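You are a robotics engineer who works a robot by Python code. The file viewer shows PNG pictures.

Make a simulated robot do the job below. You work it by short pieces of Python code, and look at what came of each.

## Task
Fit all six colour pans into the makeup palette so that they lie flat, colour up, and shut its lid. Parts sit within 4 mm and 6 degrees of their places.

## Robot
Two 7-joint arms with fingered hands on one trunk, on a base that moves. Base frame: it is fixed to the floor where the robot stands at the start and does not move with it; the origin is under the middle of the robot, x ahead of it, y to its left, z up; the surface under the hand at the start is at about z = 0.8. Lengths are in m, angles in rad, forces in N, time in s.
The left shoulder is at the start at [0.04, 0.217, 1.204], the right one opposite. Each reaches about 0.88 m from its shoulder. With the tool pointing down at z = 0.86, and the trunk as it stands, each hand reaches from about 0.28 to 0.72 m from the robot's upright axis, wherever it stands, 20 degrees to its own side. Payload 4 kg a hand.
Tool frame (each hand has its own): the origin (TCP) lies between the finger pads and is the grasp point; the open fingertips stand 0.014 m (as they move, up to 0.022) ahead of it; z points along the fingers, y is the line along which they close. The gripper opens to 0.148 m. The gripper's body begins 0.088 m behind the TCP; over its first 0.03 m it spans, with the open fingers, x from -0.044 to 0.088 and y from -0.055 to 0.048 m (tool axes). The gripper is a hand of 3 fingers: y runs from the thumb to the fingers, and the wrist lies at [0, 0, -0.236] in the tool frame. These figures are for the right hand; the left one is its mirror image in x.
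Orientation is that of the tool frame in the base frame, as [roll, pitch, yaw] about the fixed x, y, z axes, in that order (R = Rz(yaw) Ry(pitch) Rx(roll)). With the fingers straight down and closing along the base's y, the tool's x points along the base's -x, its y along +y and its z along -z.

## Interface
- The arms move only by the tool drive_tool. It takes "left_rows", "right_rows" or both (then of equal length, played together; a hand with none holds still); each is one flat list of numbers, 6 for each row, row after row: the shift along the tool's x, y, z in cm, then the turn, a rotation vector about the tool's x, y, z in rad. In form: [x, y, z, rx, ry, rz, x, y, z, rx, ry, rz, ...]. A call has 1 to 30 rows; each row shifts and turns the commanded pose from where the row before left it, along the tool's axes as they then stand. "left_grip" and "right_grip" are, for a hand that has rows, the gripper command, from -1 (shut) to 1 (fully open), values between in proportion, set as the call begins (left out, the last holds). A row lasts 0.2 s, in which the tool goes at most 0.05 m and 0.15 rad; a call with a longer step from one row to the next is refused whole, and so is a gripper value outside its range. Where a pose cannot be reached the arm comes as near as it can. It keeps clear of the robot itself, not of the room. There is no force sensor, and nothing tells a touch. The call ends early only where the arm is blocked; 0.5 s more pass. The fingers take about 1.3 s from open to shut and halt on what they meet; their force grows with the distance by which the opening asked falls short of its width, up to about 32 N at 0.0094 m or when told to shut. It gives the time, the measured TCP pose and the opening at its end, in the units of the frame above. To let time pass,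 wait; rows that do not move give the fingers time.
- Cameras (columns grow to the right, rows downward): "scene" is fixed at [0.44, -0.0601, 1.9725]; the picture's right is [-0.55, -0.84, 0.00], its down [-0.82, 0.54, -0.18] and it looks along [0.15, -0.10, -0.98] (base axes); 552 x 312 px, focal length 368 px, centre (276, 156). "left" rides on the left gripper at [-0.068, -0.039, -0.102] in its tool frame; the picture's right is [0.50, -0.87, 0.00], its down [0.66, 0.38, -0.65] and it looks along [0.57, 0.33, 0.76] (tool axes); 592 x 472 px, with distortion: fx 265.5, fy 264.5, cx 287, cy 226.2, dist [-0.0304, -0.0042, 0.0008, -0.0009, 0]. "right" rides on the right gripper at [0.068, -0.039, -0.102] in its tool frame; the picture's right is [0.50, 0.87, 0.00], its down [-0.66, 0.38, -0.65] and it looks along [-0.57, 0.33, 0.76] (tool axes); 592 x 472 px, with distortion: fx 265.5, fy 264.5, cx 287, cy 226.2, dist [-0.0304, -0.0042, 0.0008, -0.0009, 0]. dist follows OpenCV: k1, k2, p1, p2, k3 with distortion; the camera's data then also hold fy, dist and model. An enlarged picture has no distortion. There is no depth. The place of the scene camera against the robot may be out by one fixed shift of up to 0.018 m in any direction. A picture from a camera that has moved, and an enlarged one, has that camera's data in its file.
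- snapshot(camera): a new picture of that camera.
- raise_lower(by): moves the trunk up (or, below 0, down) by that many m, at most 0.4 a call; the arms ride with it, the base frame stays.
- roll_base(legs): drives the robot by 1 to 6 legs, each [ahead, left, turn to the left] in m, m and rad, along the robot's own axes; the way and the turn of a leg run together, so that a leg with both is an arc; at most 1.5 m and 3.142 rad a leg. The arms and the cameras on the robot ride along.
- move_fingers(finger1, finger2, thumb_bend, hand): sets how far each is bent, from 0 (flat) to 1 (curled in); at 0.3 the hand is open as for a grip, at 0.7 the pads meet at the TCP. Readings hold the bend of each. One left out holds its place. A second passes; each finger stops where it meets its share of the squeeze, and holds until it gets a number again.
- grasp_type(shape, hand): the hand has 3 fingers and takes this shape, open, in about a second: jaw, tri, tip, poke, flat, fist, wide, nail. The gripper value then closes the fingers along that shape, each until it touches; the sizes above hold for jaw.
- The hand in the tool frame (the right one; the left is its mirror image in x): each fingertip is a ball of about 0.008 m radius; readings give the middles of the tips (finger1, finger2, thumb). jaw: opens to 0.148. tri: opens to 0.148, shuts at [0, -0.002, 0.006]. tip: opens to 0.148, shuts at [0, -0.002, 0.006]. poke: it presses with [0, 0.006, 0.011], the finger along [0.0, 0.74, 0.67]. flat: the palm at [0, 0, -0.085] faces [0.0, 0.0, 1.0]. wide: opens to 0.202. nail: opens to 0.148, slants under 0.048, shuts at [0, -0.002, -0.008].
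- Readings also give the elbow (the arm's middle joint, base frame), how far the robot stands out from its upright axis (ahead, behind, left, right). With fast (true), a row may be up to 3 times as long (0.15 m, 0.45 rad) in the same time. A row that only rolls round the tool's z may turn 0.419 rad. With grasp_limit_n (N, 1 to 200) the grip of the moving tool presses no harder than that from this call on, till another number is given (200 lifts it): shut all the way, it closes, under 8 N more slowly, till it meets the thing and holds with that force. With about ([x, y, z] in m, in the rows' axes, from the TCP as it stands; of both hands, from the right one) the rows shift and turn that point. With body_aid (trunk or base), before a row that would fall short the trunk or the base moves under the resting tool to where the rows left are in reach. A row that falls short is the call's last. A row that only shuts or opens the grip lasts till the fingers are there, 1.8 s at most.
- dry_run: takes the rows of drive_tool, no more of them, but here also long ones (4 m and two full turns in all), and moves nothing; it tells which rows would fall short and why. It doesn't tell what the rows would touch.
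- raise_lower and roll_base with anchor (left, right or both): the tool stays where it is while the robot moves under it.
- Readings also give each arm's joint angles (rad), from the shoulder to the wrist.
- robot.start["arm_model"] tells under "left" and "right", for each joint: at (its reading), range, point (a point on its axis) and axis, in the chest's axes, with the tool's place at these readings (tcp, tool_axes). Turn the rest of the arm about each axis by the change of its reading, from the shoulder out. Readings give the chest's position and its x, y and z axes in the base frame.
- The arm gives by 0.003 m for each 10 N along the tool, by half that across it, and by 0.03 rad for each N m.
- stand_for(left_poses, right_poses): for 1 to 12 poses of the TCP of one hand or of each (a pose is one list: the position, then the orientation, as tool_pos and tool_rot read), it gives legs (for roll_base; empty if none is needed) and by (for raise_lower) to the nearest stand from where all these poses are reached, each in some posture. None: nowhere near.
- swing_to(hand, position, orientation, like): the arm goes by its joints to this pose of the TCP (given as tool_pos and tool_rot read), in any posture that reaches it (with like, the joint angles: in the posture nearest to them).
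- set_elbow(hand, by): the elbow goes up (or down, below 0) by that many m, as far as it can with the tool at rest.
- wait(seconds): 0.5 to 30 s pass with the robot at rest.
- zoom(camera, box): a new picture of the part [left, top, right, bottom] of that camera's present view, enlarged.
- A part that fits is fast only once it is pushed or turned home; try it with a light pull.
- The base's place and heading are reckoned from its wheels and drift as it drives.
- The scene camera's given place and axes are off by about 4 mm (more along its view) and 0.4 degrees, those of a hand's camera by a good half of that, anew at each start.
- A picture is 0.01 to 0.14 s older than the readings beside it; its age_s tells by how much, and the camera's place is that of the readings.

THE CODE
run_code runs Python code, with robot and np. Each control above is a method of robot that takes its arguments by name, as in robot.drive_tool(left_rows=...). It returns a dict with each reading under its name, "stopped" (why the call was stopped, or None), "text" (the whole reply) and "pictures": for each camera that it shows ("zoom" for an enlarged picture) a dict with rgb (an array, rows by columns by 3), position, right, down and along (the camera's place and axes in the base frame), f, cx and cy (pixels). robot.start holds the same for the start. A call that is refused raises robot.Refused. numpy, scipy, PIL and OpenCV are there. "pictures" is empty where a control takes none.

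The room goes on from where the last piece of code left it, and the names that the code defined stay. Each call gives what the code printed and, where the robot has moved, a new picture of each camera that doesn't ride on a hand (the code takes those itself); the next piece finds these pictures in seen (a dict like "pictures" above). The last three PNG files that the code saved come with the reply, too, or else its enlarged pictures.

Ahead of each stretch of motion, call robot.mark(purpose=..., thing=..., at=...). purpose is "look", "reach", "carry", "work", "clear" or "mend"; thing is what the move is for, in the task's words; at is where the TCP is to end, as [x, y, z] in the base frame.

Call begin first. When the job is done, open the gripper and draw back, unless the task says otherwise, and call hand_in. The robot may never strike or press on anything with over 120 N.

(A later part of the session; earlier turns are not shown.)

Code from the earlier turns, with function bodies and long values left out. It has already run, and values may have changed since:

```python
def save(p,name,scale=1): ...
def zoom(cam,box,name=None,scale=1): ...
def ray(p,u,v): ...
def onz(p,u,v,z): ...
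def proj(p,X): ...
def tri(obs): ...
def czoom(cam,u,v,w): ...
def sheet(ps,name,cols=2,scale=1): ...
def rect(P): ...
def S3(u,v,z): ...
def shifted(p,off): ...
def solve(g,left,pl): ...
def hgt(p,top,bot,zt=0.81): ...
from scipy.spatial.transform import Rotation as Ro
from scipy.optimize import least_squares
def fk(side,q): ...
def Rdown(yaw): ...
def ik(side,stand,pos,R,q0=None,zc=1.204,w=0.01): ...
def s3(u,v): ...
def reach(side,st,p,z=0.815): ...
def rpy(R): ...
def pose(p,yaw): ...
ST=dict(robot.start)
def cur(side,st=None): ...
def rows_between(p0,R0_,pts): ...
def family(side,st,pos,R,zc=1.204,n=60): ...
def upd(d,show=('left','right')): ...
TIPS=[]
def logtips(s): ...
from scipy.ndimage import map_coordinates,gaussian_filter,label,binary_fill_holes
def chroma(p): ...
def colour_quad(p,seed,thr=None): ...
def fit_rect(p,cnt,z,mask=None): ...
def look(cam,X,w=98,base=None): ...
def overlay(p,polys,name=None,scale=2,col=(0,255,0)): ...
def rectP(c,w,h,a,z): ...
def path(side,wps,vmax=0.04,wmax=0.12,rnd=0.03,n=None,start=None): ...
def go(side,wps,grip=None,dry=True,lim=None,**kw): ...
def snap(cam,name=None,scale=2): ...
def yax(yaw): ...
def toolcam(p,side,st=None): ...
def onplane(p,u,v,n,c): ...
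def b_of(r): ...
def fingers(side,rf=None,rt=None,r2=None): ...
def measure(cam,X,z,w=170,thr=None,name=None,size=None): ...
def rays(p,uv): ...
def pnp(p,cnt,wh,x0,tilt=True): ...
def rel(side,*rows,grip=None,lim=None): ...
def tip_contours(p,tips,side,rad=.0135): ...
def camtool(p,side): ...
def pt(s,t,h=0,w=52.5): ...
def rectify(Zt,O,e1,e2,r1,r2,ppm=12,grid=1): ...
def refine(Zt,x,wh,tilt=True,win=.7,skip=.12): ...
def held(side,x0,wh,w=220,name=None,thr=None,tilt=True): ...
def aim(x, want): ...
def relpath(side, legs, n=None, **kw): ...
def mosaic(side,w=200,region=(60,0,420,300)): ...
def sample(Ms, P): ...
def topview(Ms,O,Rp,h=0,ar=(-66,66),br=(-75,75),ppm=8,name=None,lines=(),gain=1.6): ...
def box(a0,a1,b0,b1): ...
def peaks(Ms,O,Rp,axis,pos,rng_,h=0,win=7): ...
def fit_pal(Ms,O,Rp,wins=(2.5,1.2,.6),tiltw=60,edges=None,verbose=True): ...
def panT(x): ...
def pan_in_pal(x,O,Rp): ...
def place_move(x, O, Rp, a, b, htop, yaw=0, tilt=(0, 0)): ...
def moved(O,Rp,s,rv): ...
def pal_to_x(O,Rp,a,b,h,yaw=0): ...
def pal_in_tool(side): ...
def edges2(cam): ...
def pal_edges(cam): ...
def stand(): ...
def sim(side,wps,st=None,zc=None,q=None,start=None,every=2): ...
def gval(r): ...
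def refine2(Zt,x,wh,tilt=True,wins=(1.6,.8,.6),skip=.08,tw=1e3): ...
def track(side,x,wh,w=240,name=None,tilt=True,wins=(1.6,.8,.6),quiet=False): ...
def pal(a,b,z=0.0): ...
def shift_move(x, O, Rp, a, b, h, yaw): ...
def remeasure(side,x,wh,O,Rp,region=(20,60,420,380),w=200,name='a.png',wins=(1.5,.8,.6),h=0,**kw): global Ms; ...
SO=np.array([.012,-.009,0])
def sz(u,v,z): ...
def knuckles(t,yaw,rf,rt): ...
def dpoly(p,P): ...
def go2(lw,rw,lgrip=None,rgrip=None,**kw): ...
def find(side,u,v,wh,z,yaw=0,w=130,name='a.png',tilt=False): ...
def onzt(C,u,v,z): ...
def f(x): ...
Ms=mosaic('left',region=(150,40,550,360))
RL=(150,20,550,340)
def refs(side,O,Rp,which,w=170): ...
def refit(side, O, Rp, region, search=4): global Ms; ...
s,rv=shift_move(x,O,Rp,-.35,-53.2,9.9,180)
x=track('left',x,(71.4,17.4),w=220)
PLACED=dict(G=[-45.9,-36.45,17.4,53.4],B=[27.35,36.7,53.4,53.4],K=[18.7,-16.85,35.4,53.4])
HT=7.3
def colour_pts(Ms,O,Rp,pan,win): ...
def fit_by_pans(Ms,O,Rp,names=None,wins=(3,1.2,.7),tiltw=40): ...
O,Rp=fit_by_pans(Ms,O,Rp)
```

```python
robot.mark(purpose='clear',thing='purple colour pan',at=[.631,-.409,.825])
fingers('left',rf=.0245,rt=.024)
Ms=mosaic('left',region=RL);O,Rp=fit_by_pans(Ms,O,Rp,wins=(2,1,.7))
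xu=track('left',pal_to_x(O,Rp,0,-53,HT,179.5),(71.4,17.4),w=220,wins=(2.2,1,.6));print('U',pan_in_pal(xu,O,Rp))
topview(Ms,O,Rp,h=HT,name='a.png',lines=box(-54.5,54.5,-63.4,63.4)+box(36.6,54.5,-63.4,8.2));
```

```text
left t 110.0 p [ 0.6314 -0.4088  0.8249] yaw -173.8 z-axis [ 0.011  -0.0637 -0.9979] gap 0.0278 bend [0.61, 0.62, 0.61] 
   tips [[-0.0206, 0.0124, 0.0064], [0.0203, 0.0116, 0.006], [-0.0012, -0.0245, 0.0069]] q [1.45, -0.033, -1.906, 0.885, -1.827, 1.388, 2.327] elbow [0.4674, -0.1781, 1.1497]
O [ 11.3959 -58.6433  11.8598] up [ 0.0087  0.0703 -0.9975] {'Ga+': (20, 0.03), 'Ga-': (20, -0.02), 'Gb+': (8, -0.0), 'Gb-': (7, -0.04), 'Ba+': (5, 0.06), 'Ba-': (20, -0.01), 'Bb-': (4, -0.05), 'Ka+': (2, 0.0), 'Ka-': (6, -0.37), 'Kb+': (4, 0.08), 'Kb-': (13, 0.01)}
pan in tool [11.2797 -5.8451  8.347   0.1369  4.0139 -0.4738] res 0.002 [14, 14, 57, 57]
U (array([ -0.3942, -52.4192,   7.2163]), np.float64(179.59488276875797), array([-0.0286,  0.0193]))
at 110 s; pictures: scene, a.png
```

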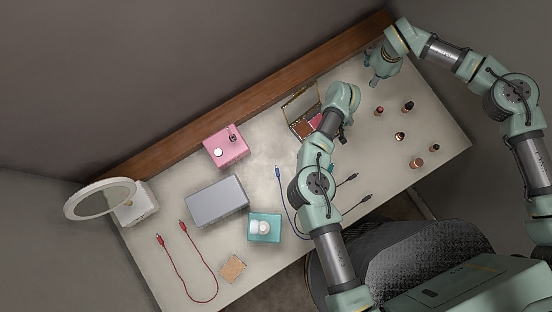

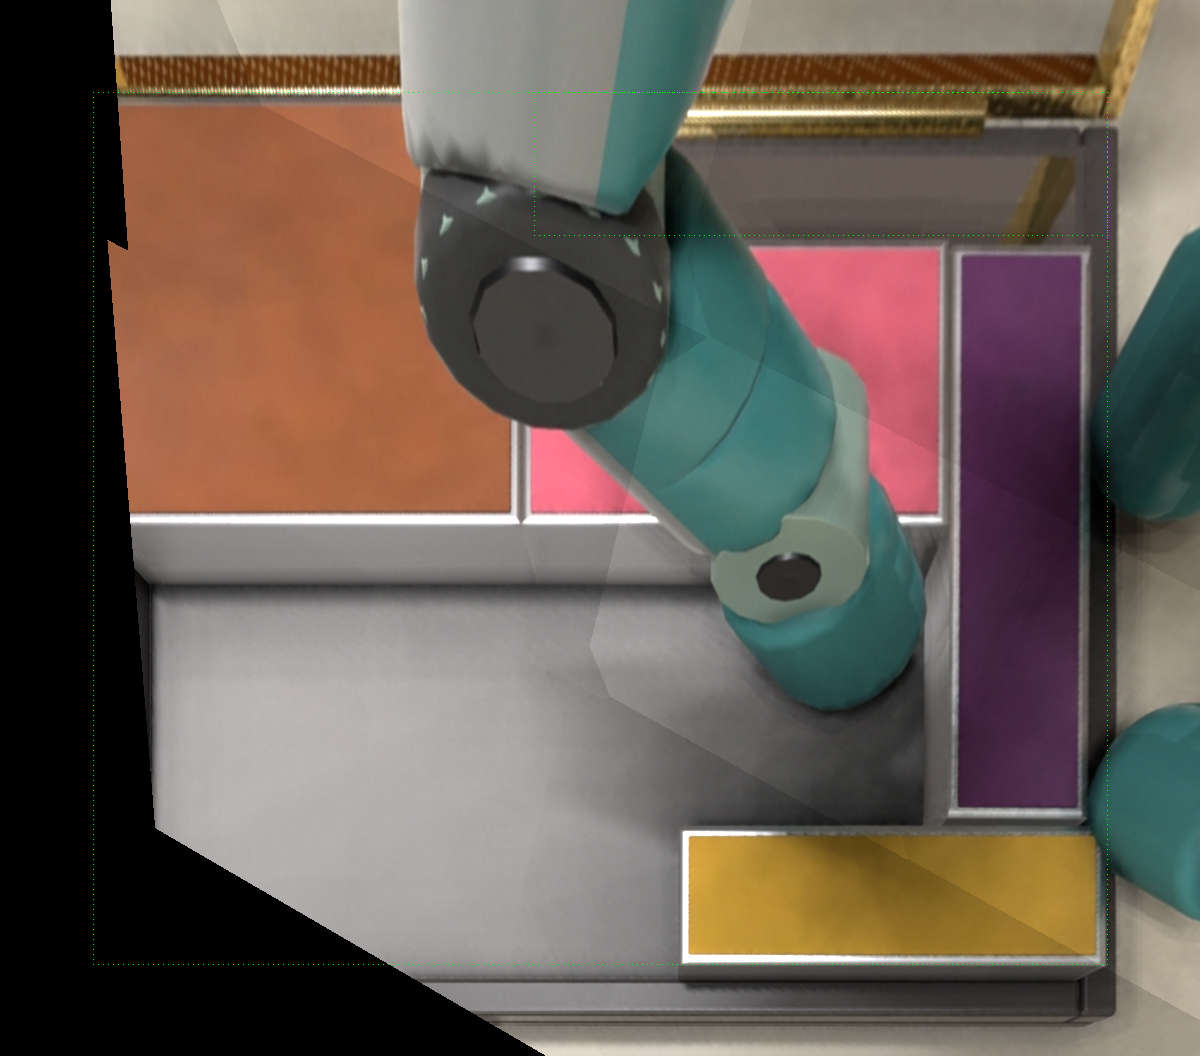

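```python
robot.mark(purpose='work',thing='purple colour pan',at=[.632,-.415,.826])
d1=Rp@[0,-.6,1.2];d2=Rp@[0,-2.9,0]
rel('left',tuple(d1),tuple(d2),tuple(d2),(0,0,0))
O=O-d1-2*d2
Ms=mosaic('left',region=RL);O,Rp=fit_by_pans(Ms,O,Rp,wins=(2,1,.7))
xu=track('left',pal_to_x(O,Rp,-.4,-54,HT,180),(71.4,17.4),w=220,wins=(2.2,1,.6));print('U',pan_in_pal(xu,O,Rp))
topview(Ms,O,Rp,h=HT,name='a.png',lines=box(-54.5,54.5,-63.4,63.4)+box(36.6,54.5,-63.4,8.2));
```

```text
left t 111.3 p [ 0.6328 -0.4156  0.8268] yaw -173.8 z-axis [ 0.011  -0.0637 -0.9979] gap 0.0282 bend [0.61, 0.61, 0.61] 
   tips [[-0.0221, 0.0122, 0.0062], [0.0206, 0.0128, 0.0057], [-0.0012, -0.0245, 0.0069]] q [1.449, -0.056, -1.904, 0.848, -1.82, 1.396, 2.309] elbow [0.4643, -0.1857, 1.1539]
O [ 10.9406 -65.2121  13.0622] up [ 0.0094  0.0694 -0.9975] {'Ga+': (20, 0.02), 'Ga-': (19, -0.01), 'Gb+': (8, 0.01), 'Gb-': (8, -0.02), 'Ba+': (4, 0.02), 'Ba-': (17, 0.0), 'Bb-': (6, -0.05), 'Ka+': (1, -0.01), 'Ka-': (6, -0.41), 'Kb+': (6, 0.06), 'Kb-': (11, 0.02)}
pan in tool [ 11.1783 -10.0151   9.8083  -0.1646   4.2163  -0.3693] res 0.003 [14, 14, 57, 54]
U (array([ -0.0341, -54.838 ,   7.0815]), np.float64(179.92505898088075), array([-0.1696, -0.2332]))
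at 111 s; pictures: scene, a.png
```

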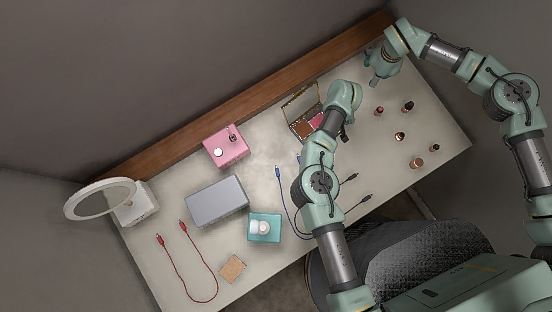

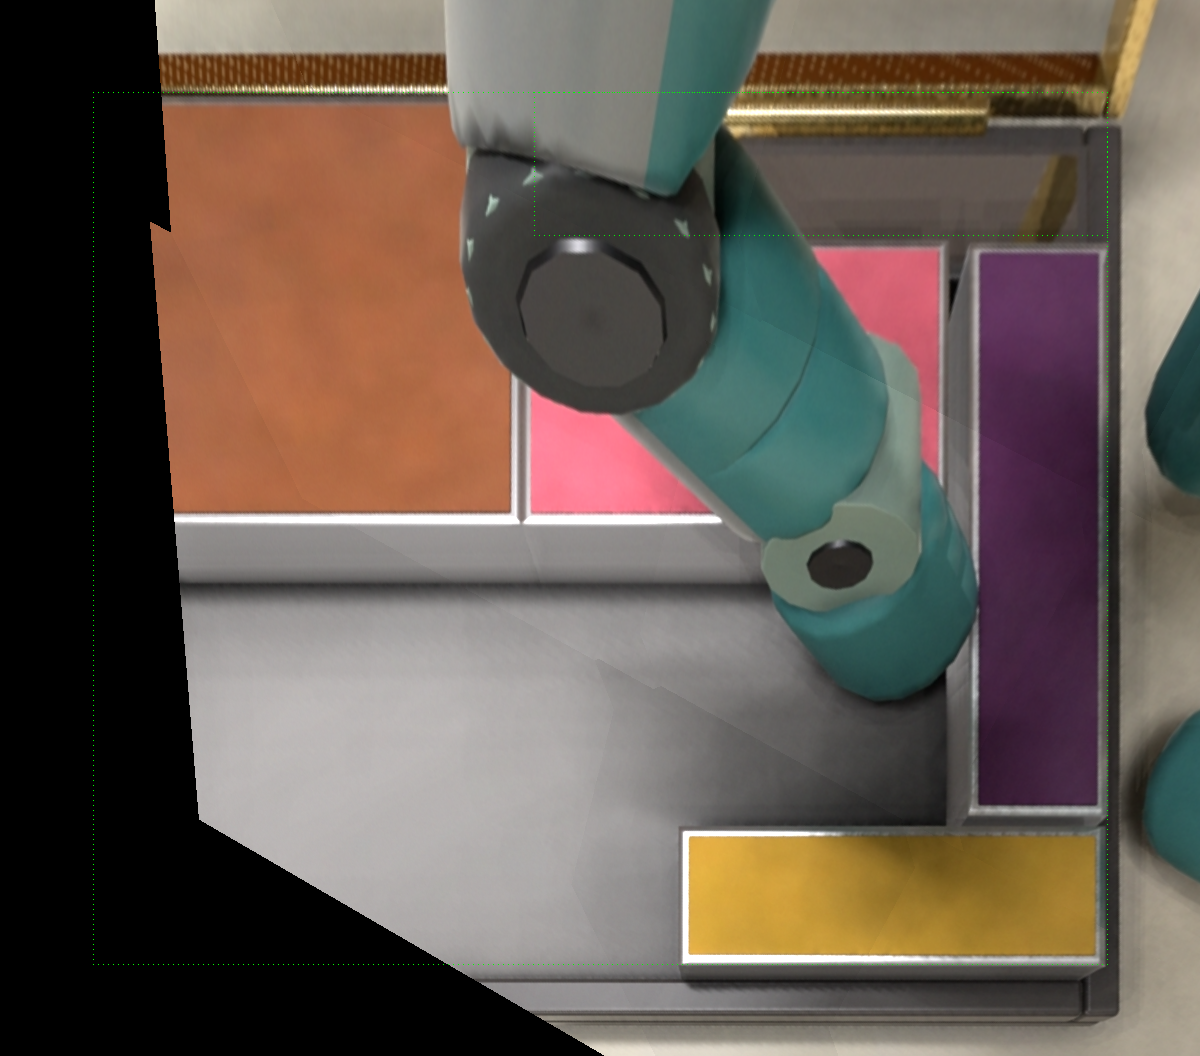

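```python
s=snap('scene','s.png',3);l=snap('left','l.png',2);r_=snap('right','r.png',2)
print({k:v for k,v in ST.items() if k not in ('text',)})
```

```text
{'stopped': None, 'clock': 111.3, 'left_tool_pos': [0.6328, -0.4156, 0.8268], 'left_tool_rot': [3.077, -0.004, 0.109], 'left_finger_gap': 0.0282, 'left_shape': 'fingers', 'left_bend': [0.61, 0.61, 0.61], 'left_fingertips': [[-0.0221, 0.0122, 0.0062], [0.0206, 0.0128, 0.0057], [-0.0012, -0.0245, 0.0069]], 'left_joint angles': [1.449, -0.056, -1.904, 0.848, -1.82, 1.396, 2.309], 'left_elbow': [0.4643, -0.1857, 1.1539], 'right_tool_pos': [0.6661, -0.5795, 0.8992], 'right_tool_rot': [-3.14, 0.004, -1.572], 'right_finger_gap': 0.0436, 'right_shape': 'fingers', 'right_bend': [0.63, 0.63, 0.5], 'right_fingertips': [[0.0182, 0.0105, 0.0056], [-0.0184, 0.0112, 0.0071], [-0.0002, -0.0455, 0.006]], 'right_joint angles': [1.546, 0.34, -1.794, 0.894, -1.934, 1.635, -0.077], 'right_elbow': [0.3973, -0.6606, 1.1901], 'trunk travel left (down, up)': [-0.375, 0.131], 'robot x, y, heading': [0.0487, -0.3025, -0.131], 'stands out': [0.729, 0.276, 0.276, 0.386], 'chest position': [0.0523, -0.3025, 1.2032], 'chest axes': [[0.9914, -0.1306, -0.0057], [0.1306, 0.9914, 0.0008], [0.0056, -0.0016, 1.0]], 'pictures': {'scene': {'position': array([ 0.44  , -0.0601,  1.9725]), 'right': array([-0.5464, -0.8375,  0.    ]), 'down': array([-0.8235,  0.5373, -0.1822]), 'along': array([ 0.1526, -0.0996, -0.9833]), 'f': 368.0, 'cx': 276.0, 'cy': 156.0, 'age_s': 0.071, 'rgb': array([[[96, 86, 82],
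        [98, 88, 84],
        [96, 87, 82],
        ...,
        [89, 83, 78],
        [89, 84, 78],
        [88, 85, 77]],

       [[96, 86, 82],
        [96, 87, 82],
        [96, 87, 82],
        ...,
        [91, 86, 80],
        [90, 86, 79],
        [88, 84, 77]],

       [[94, 85, 81],
        [96, 87, 83],
        [97, 88, 83],
        ...,
        [89, 84, 77],
        [90, 86, 78],
        [90, 86, 78]],

       ...,

       [[96, 89, 82],
        [96, 89, 82],
        [98, 90, 84],
        ...,
        [67, 64, 63],
        [71, 67, 67],
        [75, 71, 71]],

       [[95, 89, 81],
        [96, 89, 82],
        [97, 90, 83],
        ...,
        [73, 70, 71],
        [77, 74, 75],
        [81, 78, 78]],

       [[97, 90, 84],
        [95, 88, 82],
        [96, 90, 83],
        ...,
        [81, 78, 78],
        [84, 82, 82],
        [87, 86, 86]]], shape=(312, 552, 3), dtype=uint8)}, 'right': {'position': array([ 0.2446, -0.3678,  1.2029]), 'right': array([-0.4989,  0.8667,  0.0027]), 'down': array([0.6552, 0.3752, 0.6557]), 'along': array([ 0.5673,  0.3289, -0.755 ]), 'f': 265.5, 'cx': 287.0, 'cy': 226.2, 'fy': 264.5, 'dist': array([-0.0304, -0.0042,  0.0008, -0.0009,  0.    ]), 'model': 'radial', 'age_s': 0.041, 'rgb': array([[[134, 127, 113],
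        [133, 127, 114],
        [133, 128, 115],
        ...,
        [ 39,  38,  37],
        [ 37,  37,  35],
        [ 37,  37,  35]],

       [[135, 127, 113],
        [133, 125, 112],
        [134, 127, 115],
        ...,
        [ 38,  38,  36],
        [ 38,  38,  36],
        [ 38,  38,  36]],

       [[135, 127, 114],
        [136, 128, 114],
        [134, 126, 113],
        ...,
        [ 38,  38,  36],
        [ 37,  37,  35],
        [ 37,  38,  36]],

       ...,

       [[ 95,  88,  82],
        [ 96,  89,  83],
        [ 96,  89,  82],
        ...,
        [ 95,  91,  84],
        [ 94,  90,  83],
        [ 94,  90,  84]],

       [[ 96,  88,  82],
        [ 96,  89,  83],
        [ 96,  88,  82],
        ...,
        [ 97,  92,  86],
        [ 96,  92,  85],
        [ 95,  91,  84]],

       [[ 98,  90,  84],
        [ 96,  89,  83],
        [ 96,  88,  82],
        ...,
        [ 96,  92,  85],
        [ 95,  92,  84],
        [ 95,  92,  84]]], shape=(472, 592, 3), dtype=uint8)}, 'left': {'position': array([ 0.5214, -0.0362,  1.1737]), 'right': array([-0.5007, -0.8655, -0.0011]), 'down': array([-0.6554,  0.3783,  0.6538]), 'along': array([-0.5655,  0.3282, -0.7567]), 'f': 265.5, 'cx': 287.0, 'cy': 226.2, 'fy': 264.5, 'dist': array([-0.0304, -0.0042,  0.0008, -0.0009,  0.    ]), 'model': 'radial', 'age_s': 0.045, 'rgb': array([[[115, 109,  99],
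        [114, 108,  99],
        [113, 107,  98],
        ...,
        [ 60,  58,  60],
        [ 51,  49,  51],
        [ 47,  44,  47]],

       [[112, 107,  98],
        [112, 106,  97],
        [112, 106,  97],
        ...,
        [ 63,  62,  63],
        [ 56,  55,  56],
        [ 47,  45,  47]],

       [[113, 107,  98],
        [112, 106,  97],
        [110, 103,  95],
        ...,
        [ 68,  67,  68],
        [ 54,  53,  54],
        [ 46,  44,  45]],

       ...,

       [[ 93,  88,  83],
        [ 93,  88,  83],
        [ 93,  89,  82],
        ...,
        [ 56,  63,  56],
        [ 57,  63,  57],
        [ 57,  63,  58]],

       [[ 92,  89,  83],
        [ 92,  89,  82],
        [ 93,  89,  83],
        ...,
        [ 56,  63,  57],
        [ 56,  62,  57],
        [ 57,  63,  58]],

       [[ 92,  89,  83],
        [ 92,  89,  83],
        [ 93,  89,  83],
        ...,
        [ 55,  62,  57],
        [ 55,  61,  57],
        [ 57,  63,  58]]], shape=(472, 592, 3), dtype=uint8)}}, 'arm_model': {'left': {'at': [1.75214, 0.24312, -1.46835, 1.70815, -2.08532, 2.0834, -0.79238], 'range': [[-1.15192, 2.96706], [-0.40143, 2.56563], [-2.56563, 2.56563], [0.03491, 2.51327], [-2.86234, 2.86234], [-2.86234, 2.86234], [-3.00197, 3.00197]], 'point': [[0.0354, 0.1482, 0.0007], [0.0354, 0.2183, 0.0006], [0.14, 0.2447, 0.0202], [0.3904, 0.2773, 0.0702], [0.4271, 0.1926, 0.0868], [0.4429, 0.0057, 0.1095], [0.4433, 0.0056, 0.0545]], 'axis': [[0.0, -1.0, 0.0015], [-0.1841, 0.0014, 0.9829], [-0.954, -0.2409, -0.1784], [0.2073, -0.1007, -0.9731], [-0.0838, 0.9892, -0.1202], [0.6045, 0.6179, 0.5027], [-0.0064, 0.0021, 1.0]], 'slides': [False, False, False, False, False, False, False], 'tcp': [0.4444, 0.0052, -0.1262], 'tool_axes': [[-1.0, -0.0005, -0.0064], [-0.0004, 1.0,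 -0.0021], [0.0064, -0.0021, -1.0]]}, 'right': {'at': [-0.19809, 2.19301, 0.35343, 2.32879, -1.46625, 1.46538, 1.9909], 'range': [[-1.15192, 2.96706], [-0.40143, 2.56563], [-2.56563, 2.56563], [0.03491, 2.51327], [-2.86234, 2.86234], [-2.86234, 2.86234], [-3.00197, 3.00197]], 'point': [[0.0354, -0.1447, 0.0012], [0.0354, -0.2148, 0.0013], [0.0478, -0.3038, 0.0641], [0.1058, -0.5052, 0.2134], [0.1845, -0.4561, 0.1989], [0.3036, -0.323, 0.1375], [0.304, -0.3231, 0.0825]], 'axis': [[0.0, -1.0, 0.0015], [-0.9812, 0.0003, 0.1931], [0.1125, -0.8118, 0.573], [-0.1924, 0.5479, 0.8141], [0.6306, 0.7047, -0.3252], [-0.3495, 0.7902, -0.5035], [0.0071, -0.001, -1.0]], 'slides': [False, False, False, False, False, False, False], 'tcp': [0.3053, -0.3233, -0.0982], 'tool_axes': [[-1.0, 0.0002, -0.0071], [0.0002, 1.0, -0.001], [0.0071, -0.001, -1.0]]}}, "right joints allow a turn about the tool's z of": [3.316, -2.793], "left joints allow a turn about the tool's z of": [5.236, -0.698]}
at 111 s; pictures: s.png, l.png, r.png
```

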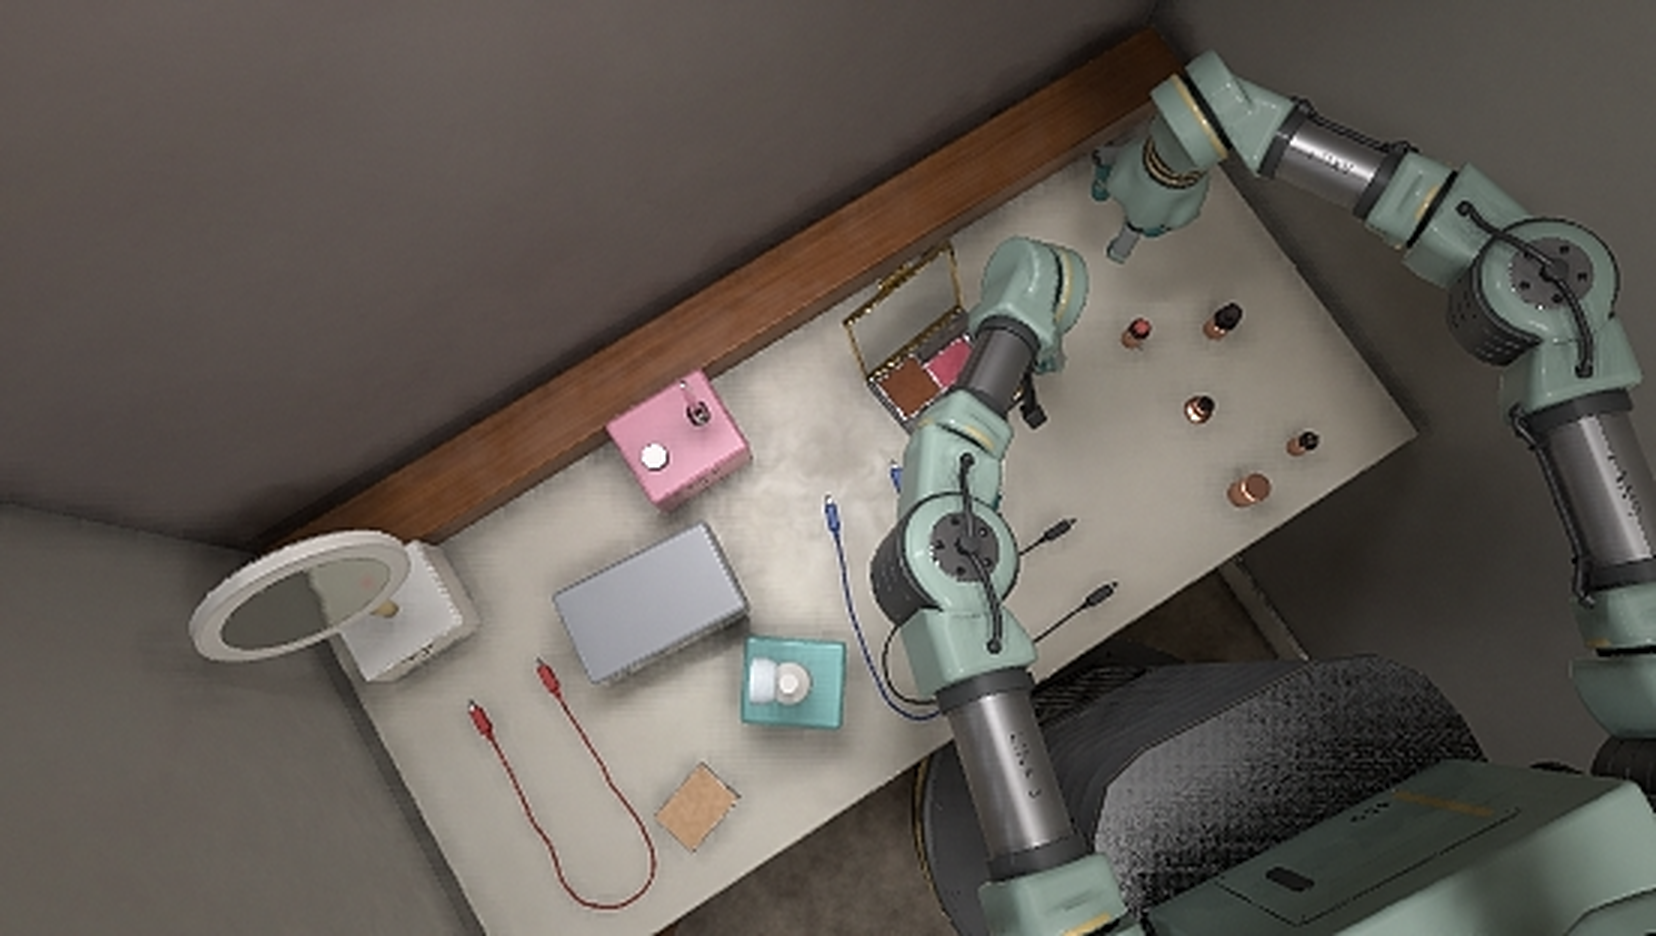

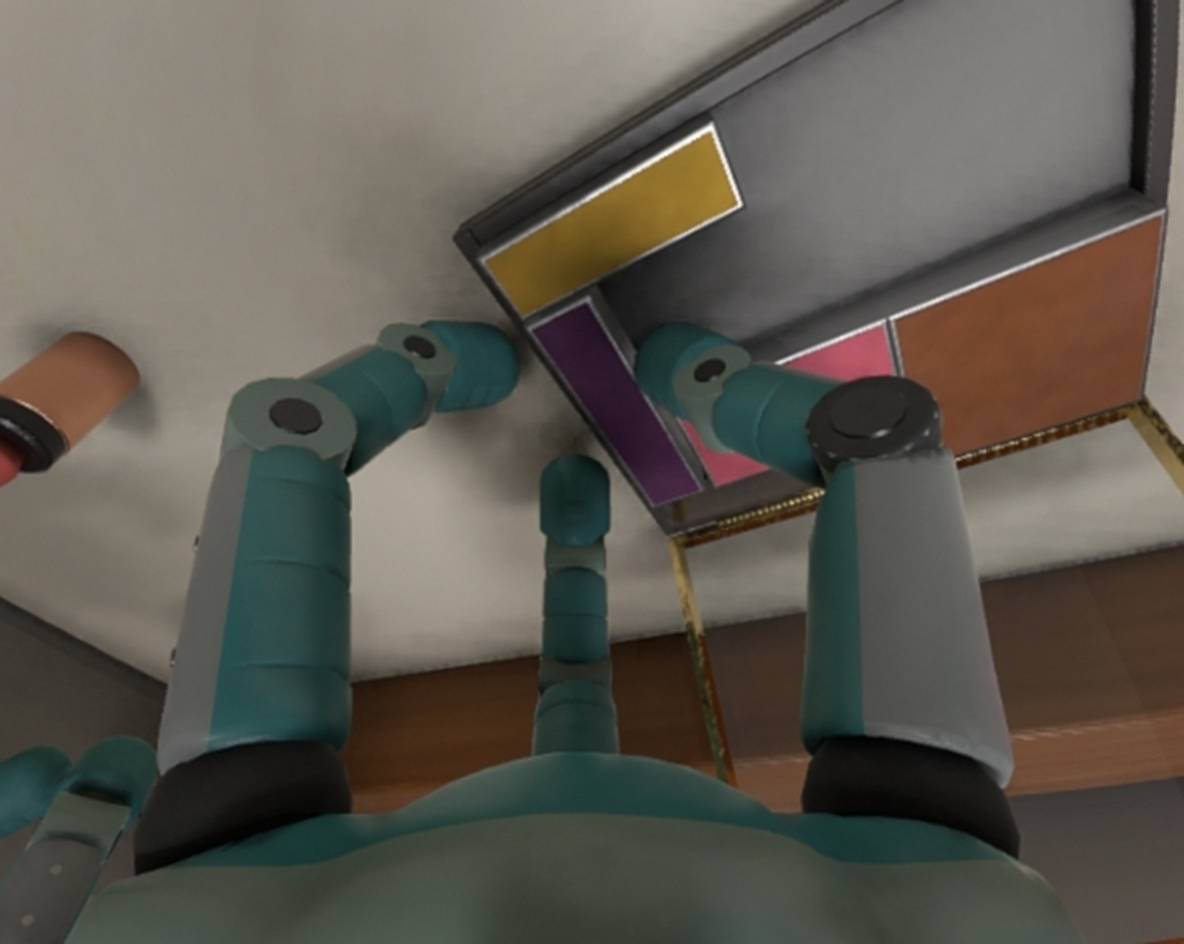

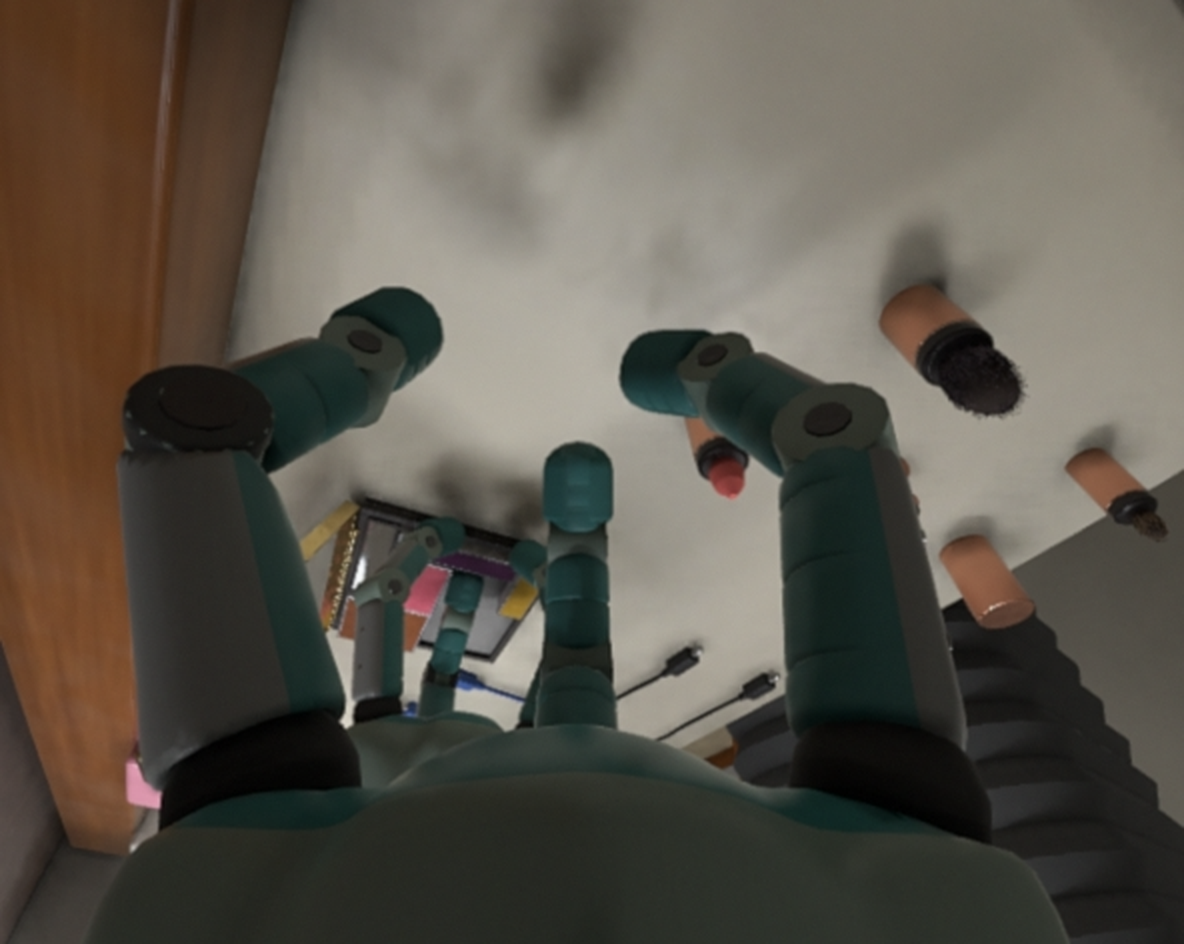

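```python
c,wh,a,Z,cnt=measure('scene',(0.4005,0.125),0.812,w=92,name='a.png')
Z2=look('scene',[0.42,0.12,0.81],150);save(Z2,'b.png',2)
print(Z2['rgb'].shape)
Ms=mosaic('left',region=RL)
PLACED['U']=[-0.03,-54.84,71.4,17.4,1]
print(O,Rp)
O,Rp=fit_by_pans(Ms,O,Rp,names=['G','B','K'])
topview(Ms,O,Rp,HT,name='c.png',lines=box(-54.5,54.5,-63.4,63.4)+box(-26.9-26.7,-26.9+26.7,27-35.7,27+35.7));
t,R=cur('left');print('pal in base',t+R@O/1000,np.degrees(np.arctan2((R@Rp)[1,0],(R@Rp)[0,0])))
```

```text
centre [0.4005 0.125 ] size [49.9106 67.9472] angle 15.40 res 0.09
(312, 552, 3)
[ 10.9406 -65.2121  13.0622] [[ 0.9999 -0.0037  0.0094]
 [-0.0044 -0.9976  0.0694]
 [ 0.0091 -0.0695 -0.9975]]
O [ 10.9344 -65.2119  13.0562] up [ 0.0094  0.0695 -0.9975] {'Ga+': (20, -0.0), 'Ga-': (19, 0.0), 'Gb+': (8, 0.0), 'Gb-': (8, -0.02), 'Ba+': (4, 0.01), 'Ba-': (17, 0.01), 'Bb-': (7, -0.06), 'Ka-': (6, -0.42), 'Kb+': (6, 0.06), 'Kb-': (11, 0.02)}
pal in base [ 0.6368 -0.3506  0.8096] 6.46251376997504
at 111 s; pictures: a.png, b.png, c.png
```

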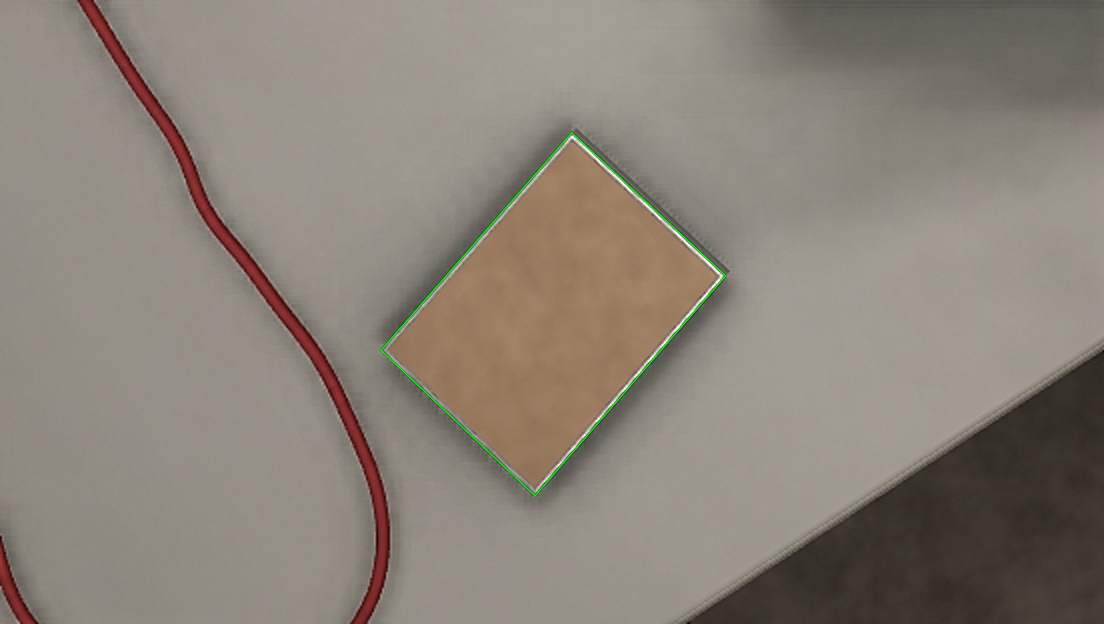

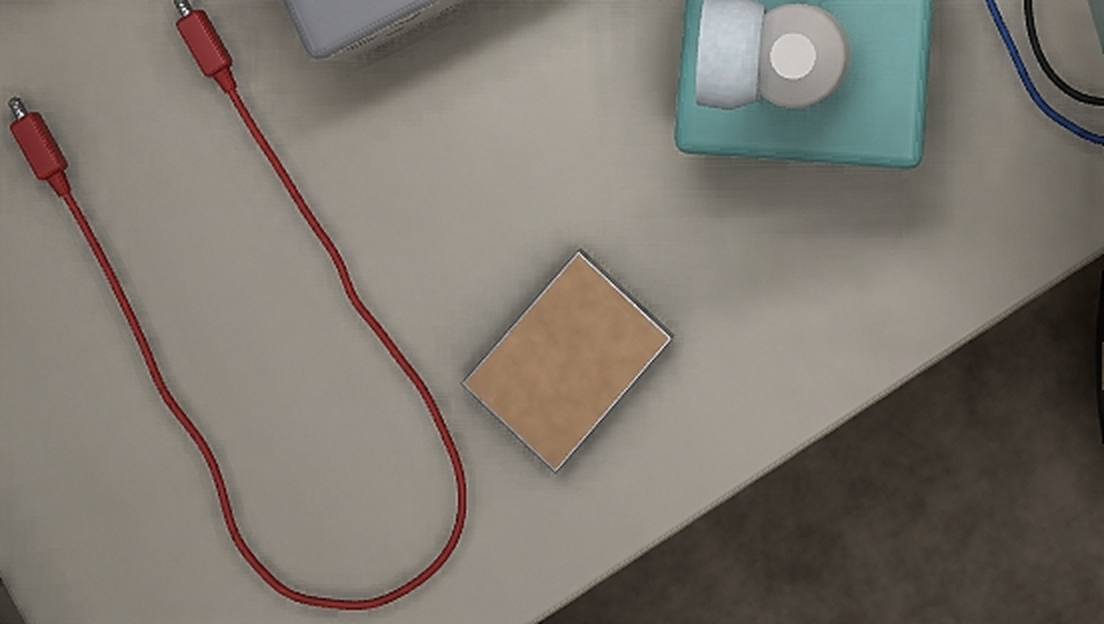

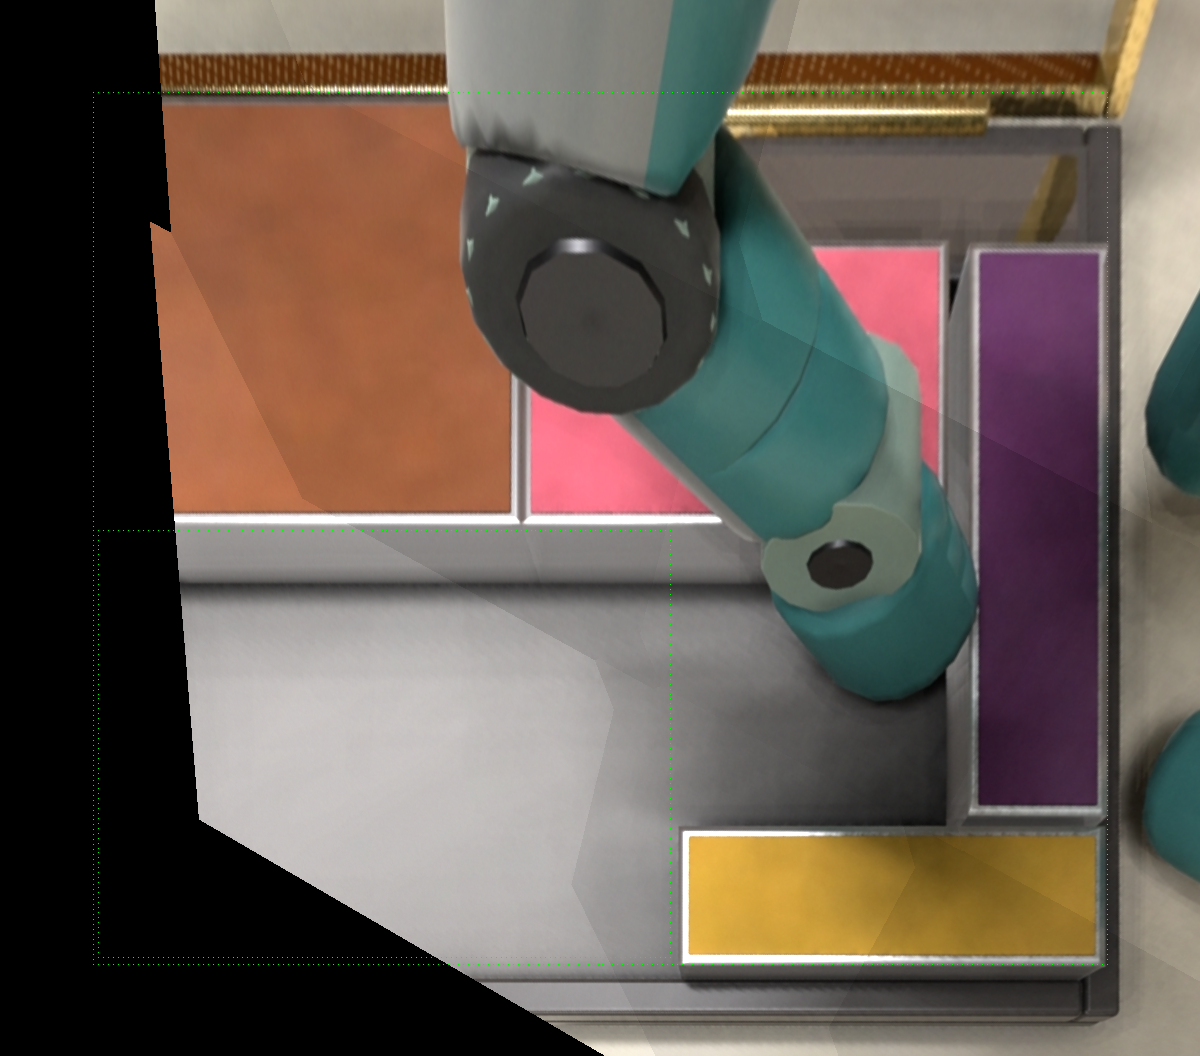

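```python
T_=np.array(TIPS);i=np.argsort(T_[:,1]);print(np.round(T_[i][T_[i,1]>.055][::3],4))
for u,v in((677,150),(920,167)): print('brush base corner',onz(Z2,u/2,v/2,.87)+SO)
print('brush head',onz(Z2,697/2,100/2,.98)+SO,onz(Z2,848/2,55/2,.98)+SO)
yP=np.radians(15.4);Pc=np.array([0.4005,0.125])+SO[:2]
ex=np.array([np.cos(yP),np.sin(yP)])
tP=Pc+yax(yP)*(0.0357+0.010-0.009)+ex*0.003
print('TCP',tP)
t0,R0_=cur('left')
RP=Rdown(yP)
wp=[(t0+R0_@[0,-.003,-.03],R0_),([0.615,-0.33,0.93],Rdown(np.radians(160))),([0.54,-0.07,1.04],Rdown(np.radians(85))),([0.43,0.135,1.02],Rdown(np.radians(30))),([*tP,0.87],RP)]
q=sim('left',wp)
print(robot.dry_run(left_rows=path('left',wp)[0][:180])['text'][:400], len(path('left',wp)[1]))
```

```text
[[0.45   0.0563 0.0058]
 [0.43   0.0612 0.0058]
 [0.44   0.0614 0.0064]
 [0.4    0.0676 0.0064]
 [0.3    0.0831 0.0061]]
brush base corner [0.4588 0.0274 0.87  ]
brush base corner [ 0.4006 -0.0498  0.87  ]
brush head [0.469  0.0024 0.98  ] [ 0.4527 -0.0516  0.98  ]
TCP [0.4056 0.1522]
[ 0.632 -0.412  0.846] elbow [ 0.47  -0.183  1.161] [ 1.48 -0.04 -1.9   0.88 -1.81  1.42  2.31] 0.0
[ 0.625 -0.375  0.889] elbow [ 0.481 -0.139  1.201] [ 1.59  0.08 -1.92  1.1  -1.8   1.47  2.17] 0.0
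[ 0.616 -0.334  0.925] elbow [ 0.482 -0.1    1.236] [ 1.68  0.19 -1.94  1.27 -1.79  1.51  1.97] 0.0
[ 0.603 -0.289  0.948] elbow [ 0.477 -0.051  1.259] [ 1.76  0.32 -1.96  1.45 -1.78  1.51  1.77] 0.0
[ 0.59  -0.242  0.967] elbow [ 0.464 -0.004  1.279] [ 1.82  0.45 -1.99  1.6  -1.78  1.51  1.54] 0.0
[ 0.576 -0.195  0.987] elbow [0.446 0.041 1.296] [ 1.9   0.57 -2.02  1.72 -1.77  1.52  1.27] 0.0
[ 0.563 -0.149  1.007] elbow [0.421 0.082 1.31 ] [ 1.98  0.69 -2.06  1.81 -1.76  1.54  0.98] 0.0
[ 0.549 -0.102  1.026] elbow [0.391 0.12  1.32 ] [ 2.07  0.81 -2.11  1.87 -1.76  1.59  0.66] 0.0
[ 0.532 -0.055  1.038] elbow [0.357 0.158 1.322] [ 2.17  0.94 -2.17  1.93 -1.77  1.63  0.34] 0.0
[ 0.505 -0.005  1.034] elbow [0.315 0.196 1.31 ] [ 2.26  1.09 -2.26  2.01 -1.83  1.68  0.02] 0.0
[0.478 0.045 1.029] elbow [0.269 0.229 1.288] [ 2.38  1.25 -2.36  2.05 -1.91  1.77 -0.35] 0.0
[0.451 0.095 1.024] elbow [0.222 0.255 1.248] [ 2.53  1.43 -2.44  2.07 -2.06  1.95 -0.78] 0.0
[0.428 0.136 1.003] elbow [0.185 0.267 1.193] [ 2.57  1.62 -2.41  2.07 -2.28  2.15 -1.21] 0.0
[0.415 0.146 0.927] elbow [0.164 0.268 1.163] [ 2.47  1.71 -2.52  2.08 -2.31  1.93 -1.27] 0.0
[0.406 0.152 0.87 ] elbow [0.16  0.269 1.168] [ 2.24  1.69 -2.52  2.05 -2.26  1.63 -1.24] 0.0
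every row is in reach
left fingertips at the last pose, as now bent (base frame): [[0.424, 0.171, 0.86], [0.383, 0.159, 0.86], [0.413, 0.129, 0.861]] 29
at 111 s; pictures: scene
```

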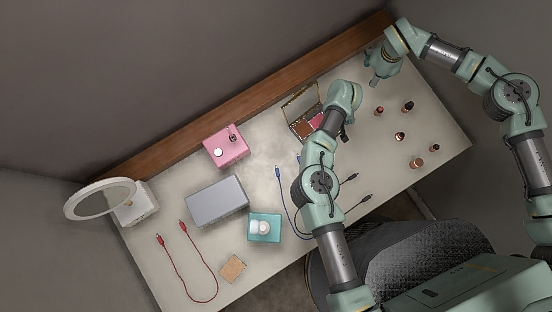

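```python
robot.mark(purpose='clear',thing='purple colour pan',at=[0.632,-0.412,0.856])
wp[-1]=([*tP,0.856],RP)
rows,pts=path('left',wp,vmax=0.044,wmax=0.135)
print(len(pts),np.abs(np.array(rows).reshape(-1,6)).max(0))
robot.mark(purpose='reach',thing='peach colour pan',at=[float(tP[0]),float(tP[1]),0.817])
go('left',wp,vmax=0.044,wmax=0.135)
fingers('left',rf=0.018,rt=0.084)
l=snap('left','l.png',2)
```

```text
26 [2.7559 3.1296 4.2781 0.018  0.0054 0.1334]
left t 117.8 p [0.4054 0.1534 0.8513] yaw 15.8 z-axis [ 0.0014 -0.0085 -1.    ] gap 0.0277 bend [0.61, 0.61, 0.6] 
   tips [[-0.0221, 0.0122, 0.0062], [0.0206, 0.0128, 0.0057], [-0.0002, -0.0249, 0.0055]] q [2.065, 1.646, -2.45, 2.033, -2.204, 1.468, -1.152] elbow [0.1636, 0.2726, 1.1835]
left t 119.3 p [0.4054 0.153  0.8515] yaw 15.8 z-axis [ 0.0014 -0.0085 -1.    ] gap 0.0484 bend [0.64, 0.64, 0.49] 
   tips [[-0.017, 0.0106, 0.0055], [0.0166, 0.01, 0.0059], [0.0001, -0.0516, 0.007]] q [2.065, 1.646, -2.45, 2.035, -2.204, 1.468, -1.152] elbow [0.1665, 0.27, 1.188]
at 119 s; pictures: scene, l.png
```

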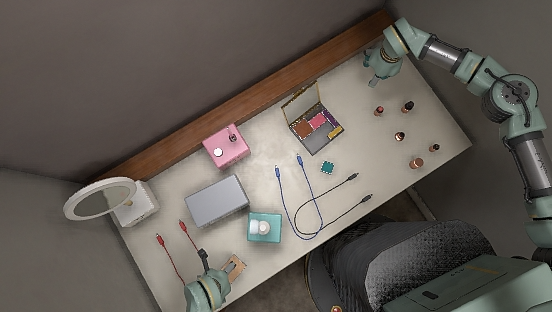

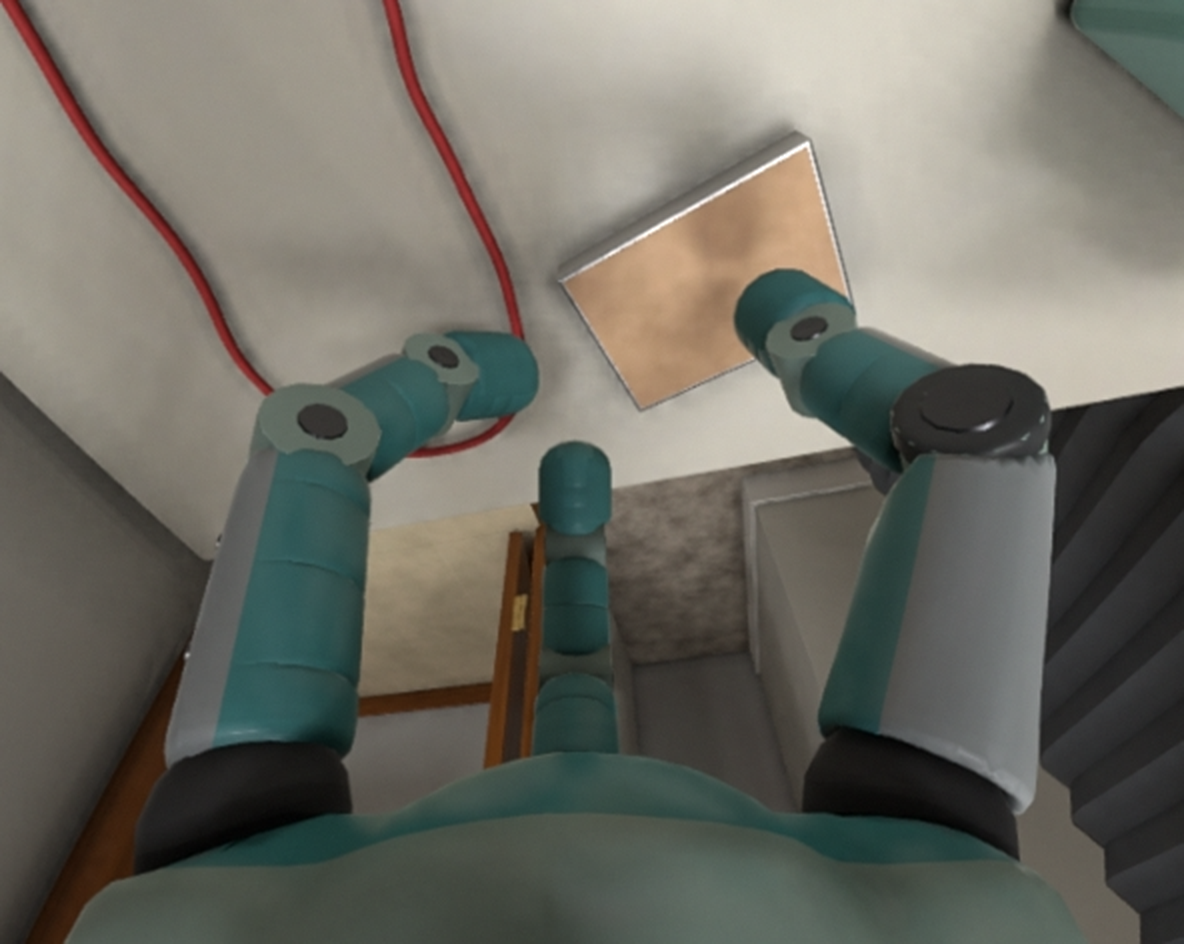

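```python
d=robot.snapshot(camera='left');print({k:v for k,v in d.items() if k in('clock','left_fingertips','left_bend','left_tool_pos')});save(d['pictures']['left'],'l.png',2)
whP=(53.4,71.4)
x=find('left',345,140,whP,39,w=200)
print(x)
```

```text
{}
pan in tool [  6.697  -42.438   41.4285  -0.1804  -0.0002  -0.3956] res 0.001 [33, 57, 42, 38]
[  6.697  -42.438   41.4285  -0.1804  -0.0002  -0.3956]
at 119 s; pictures: l.png, a.png
```

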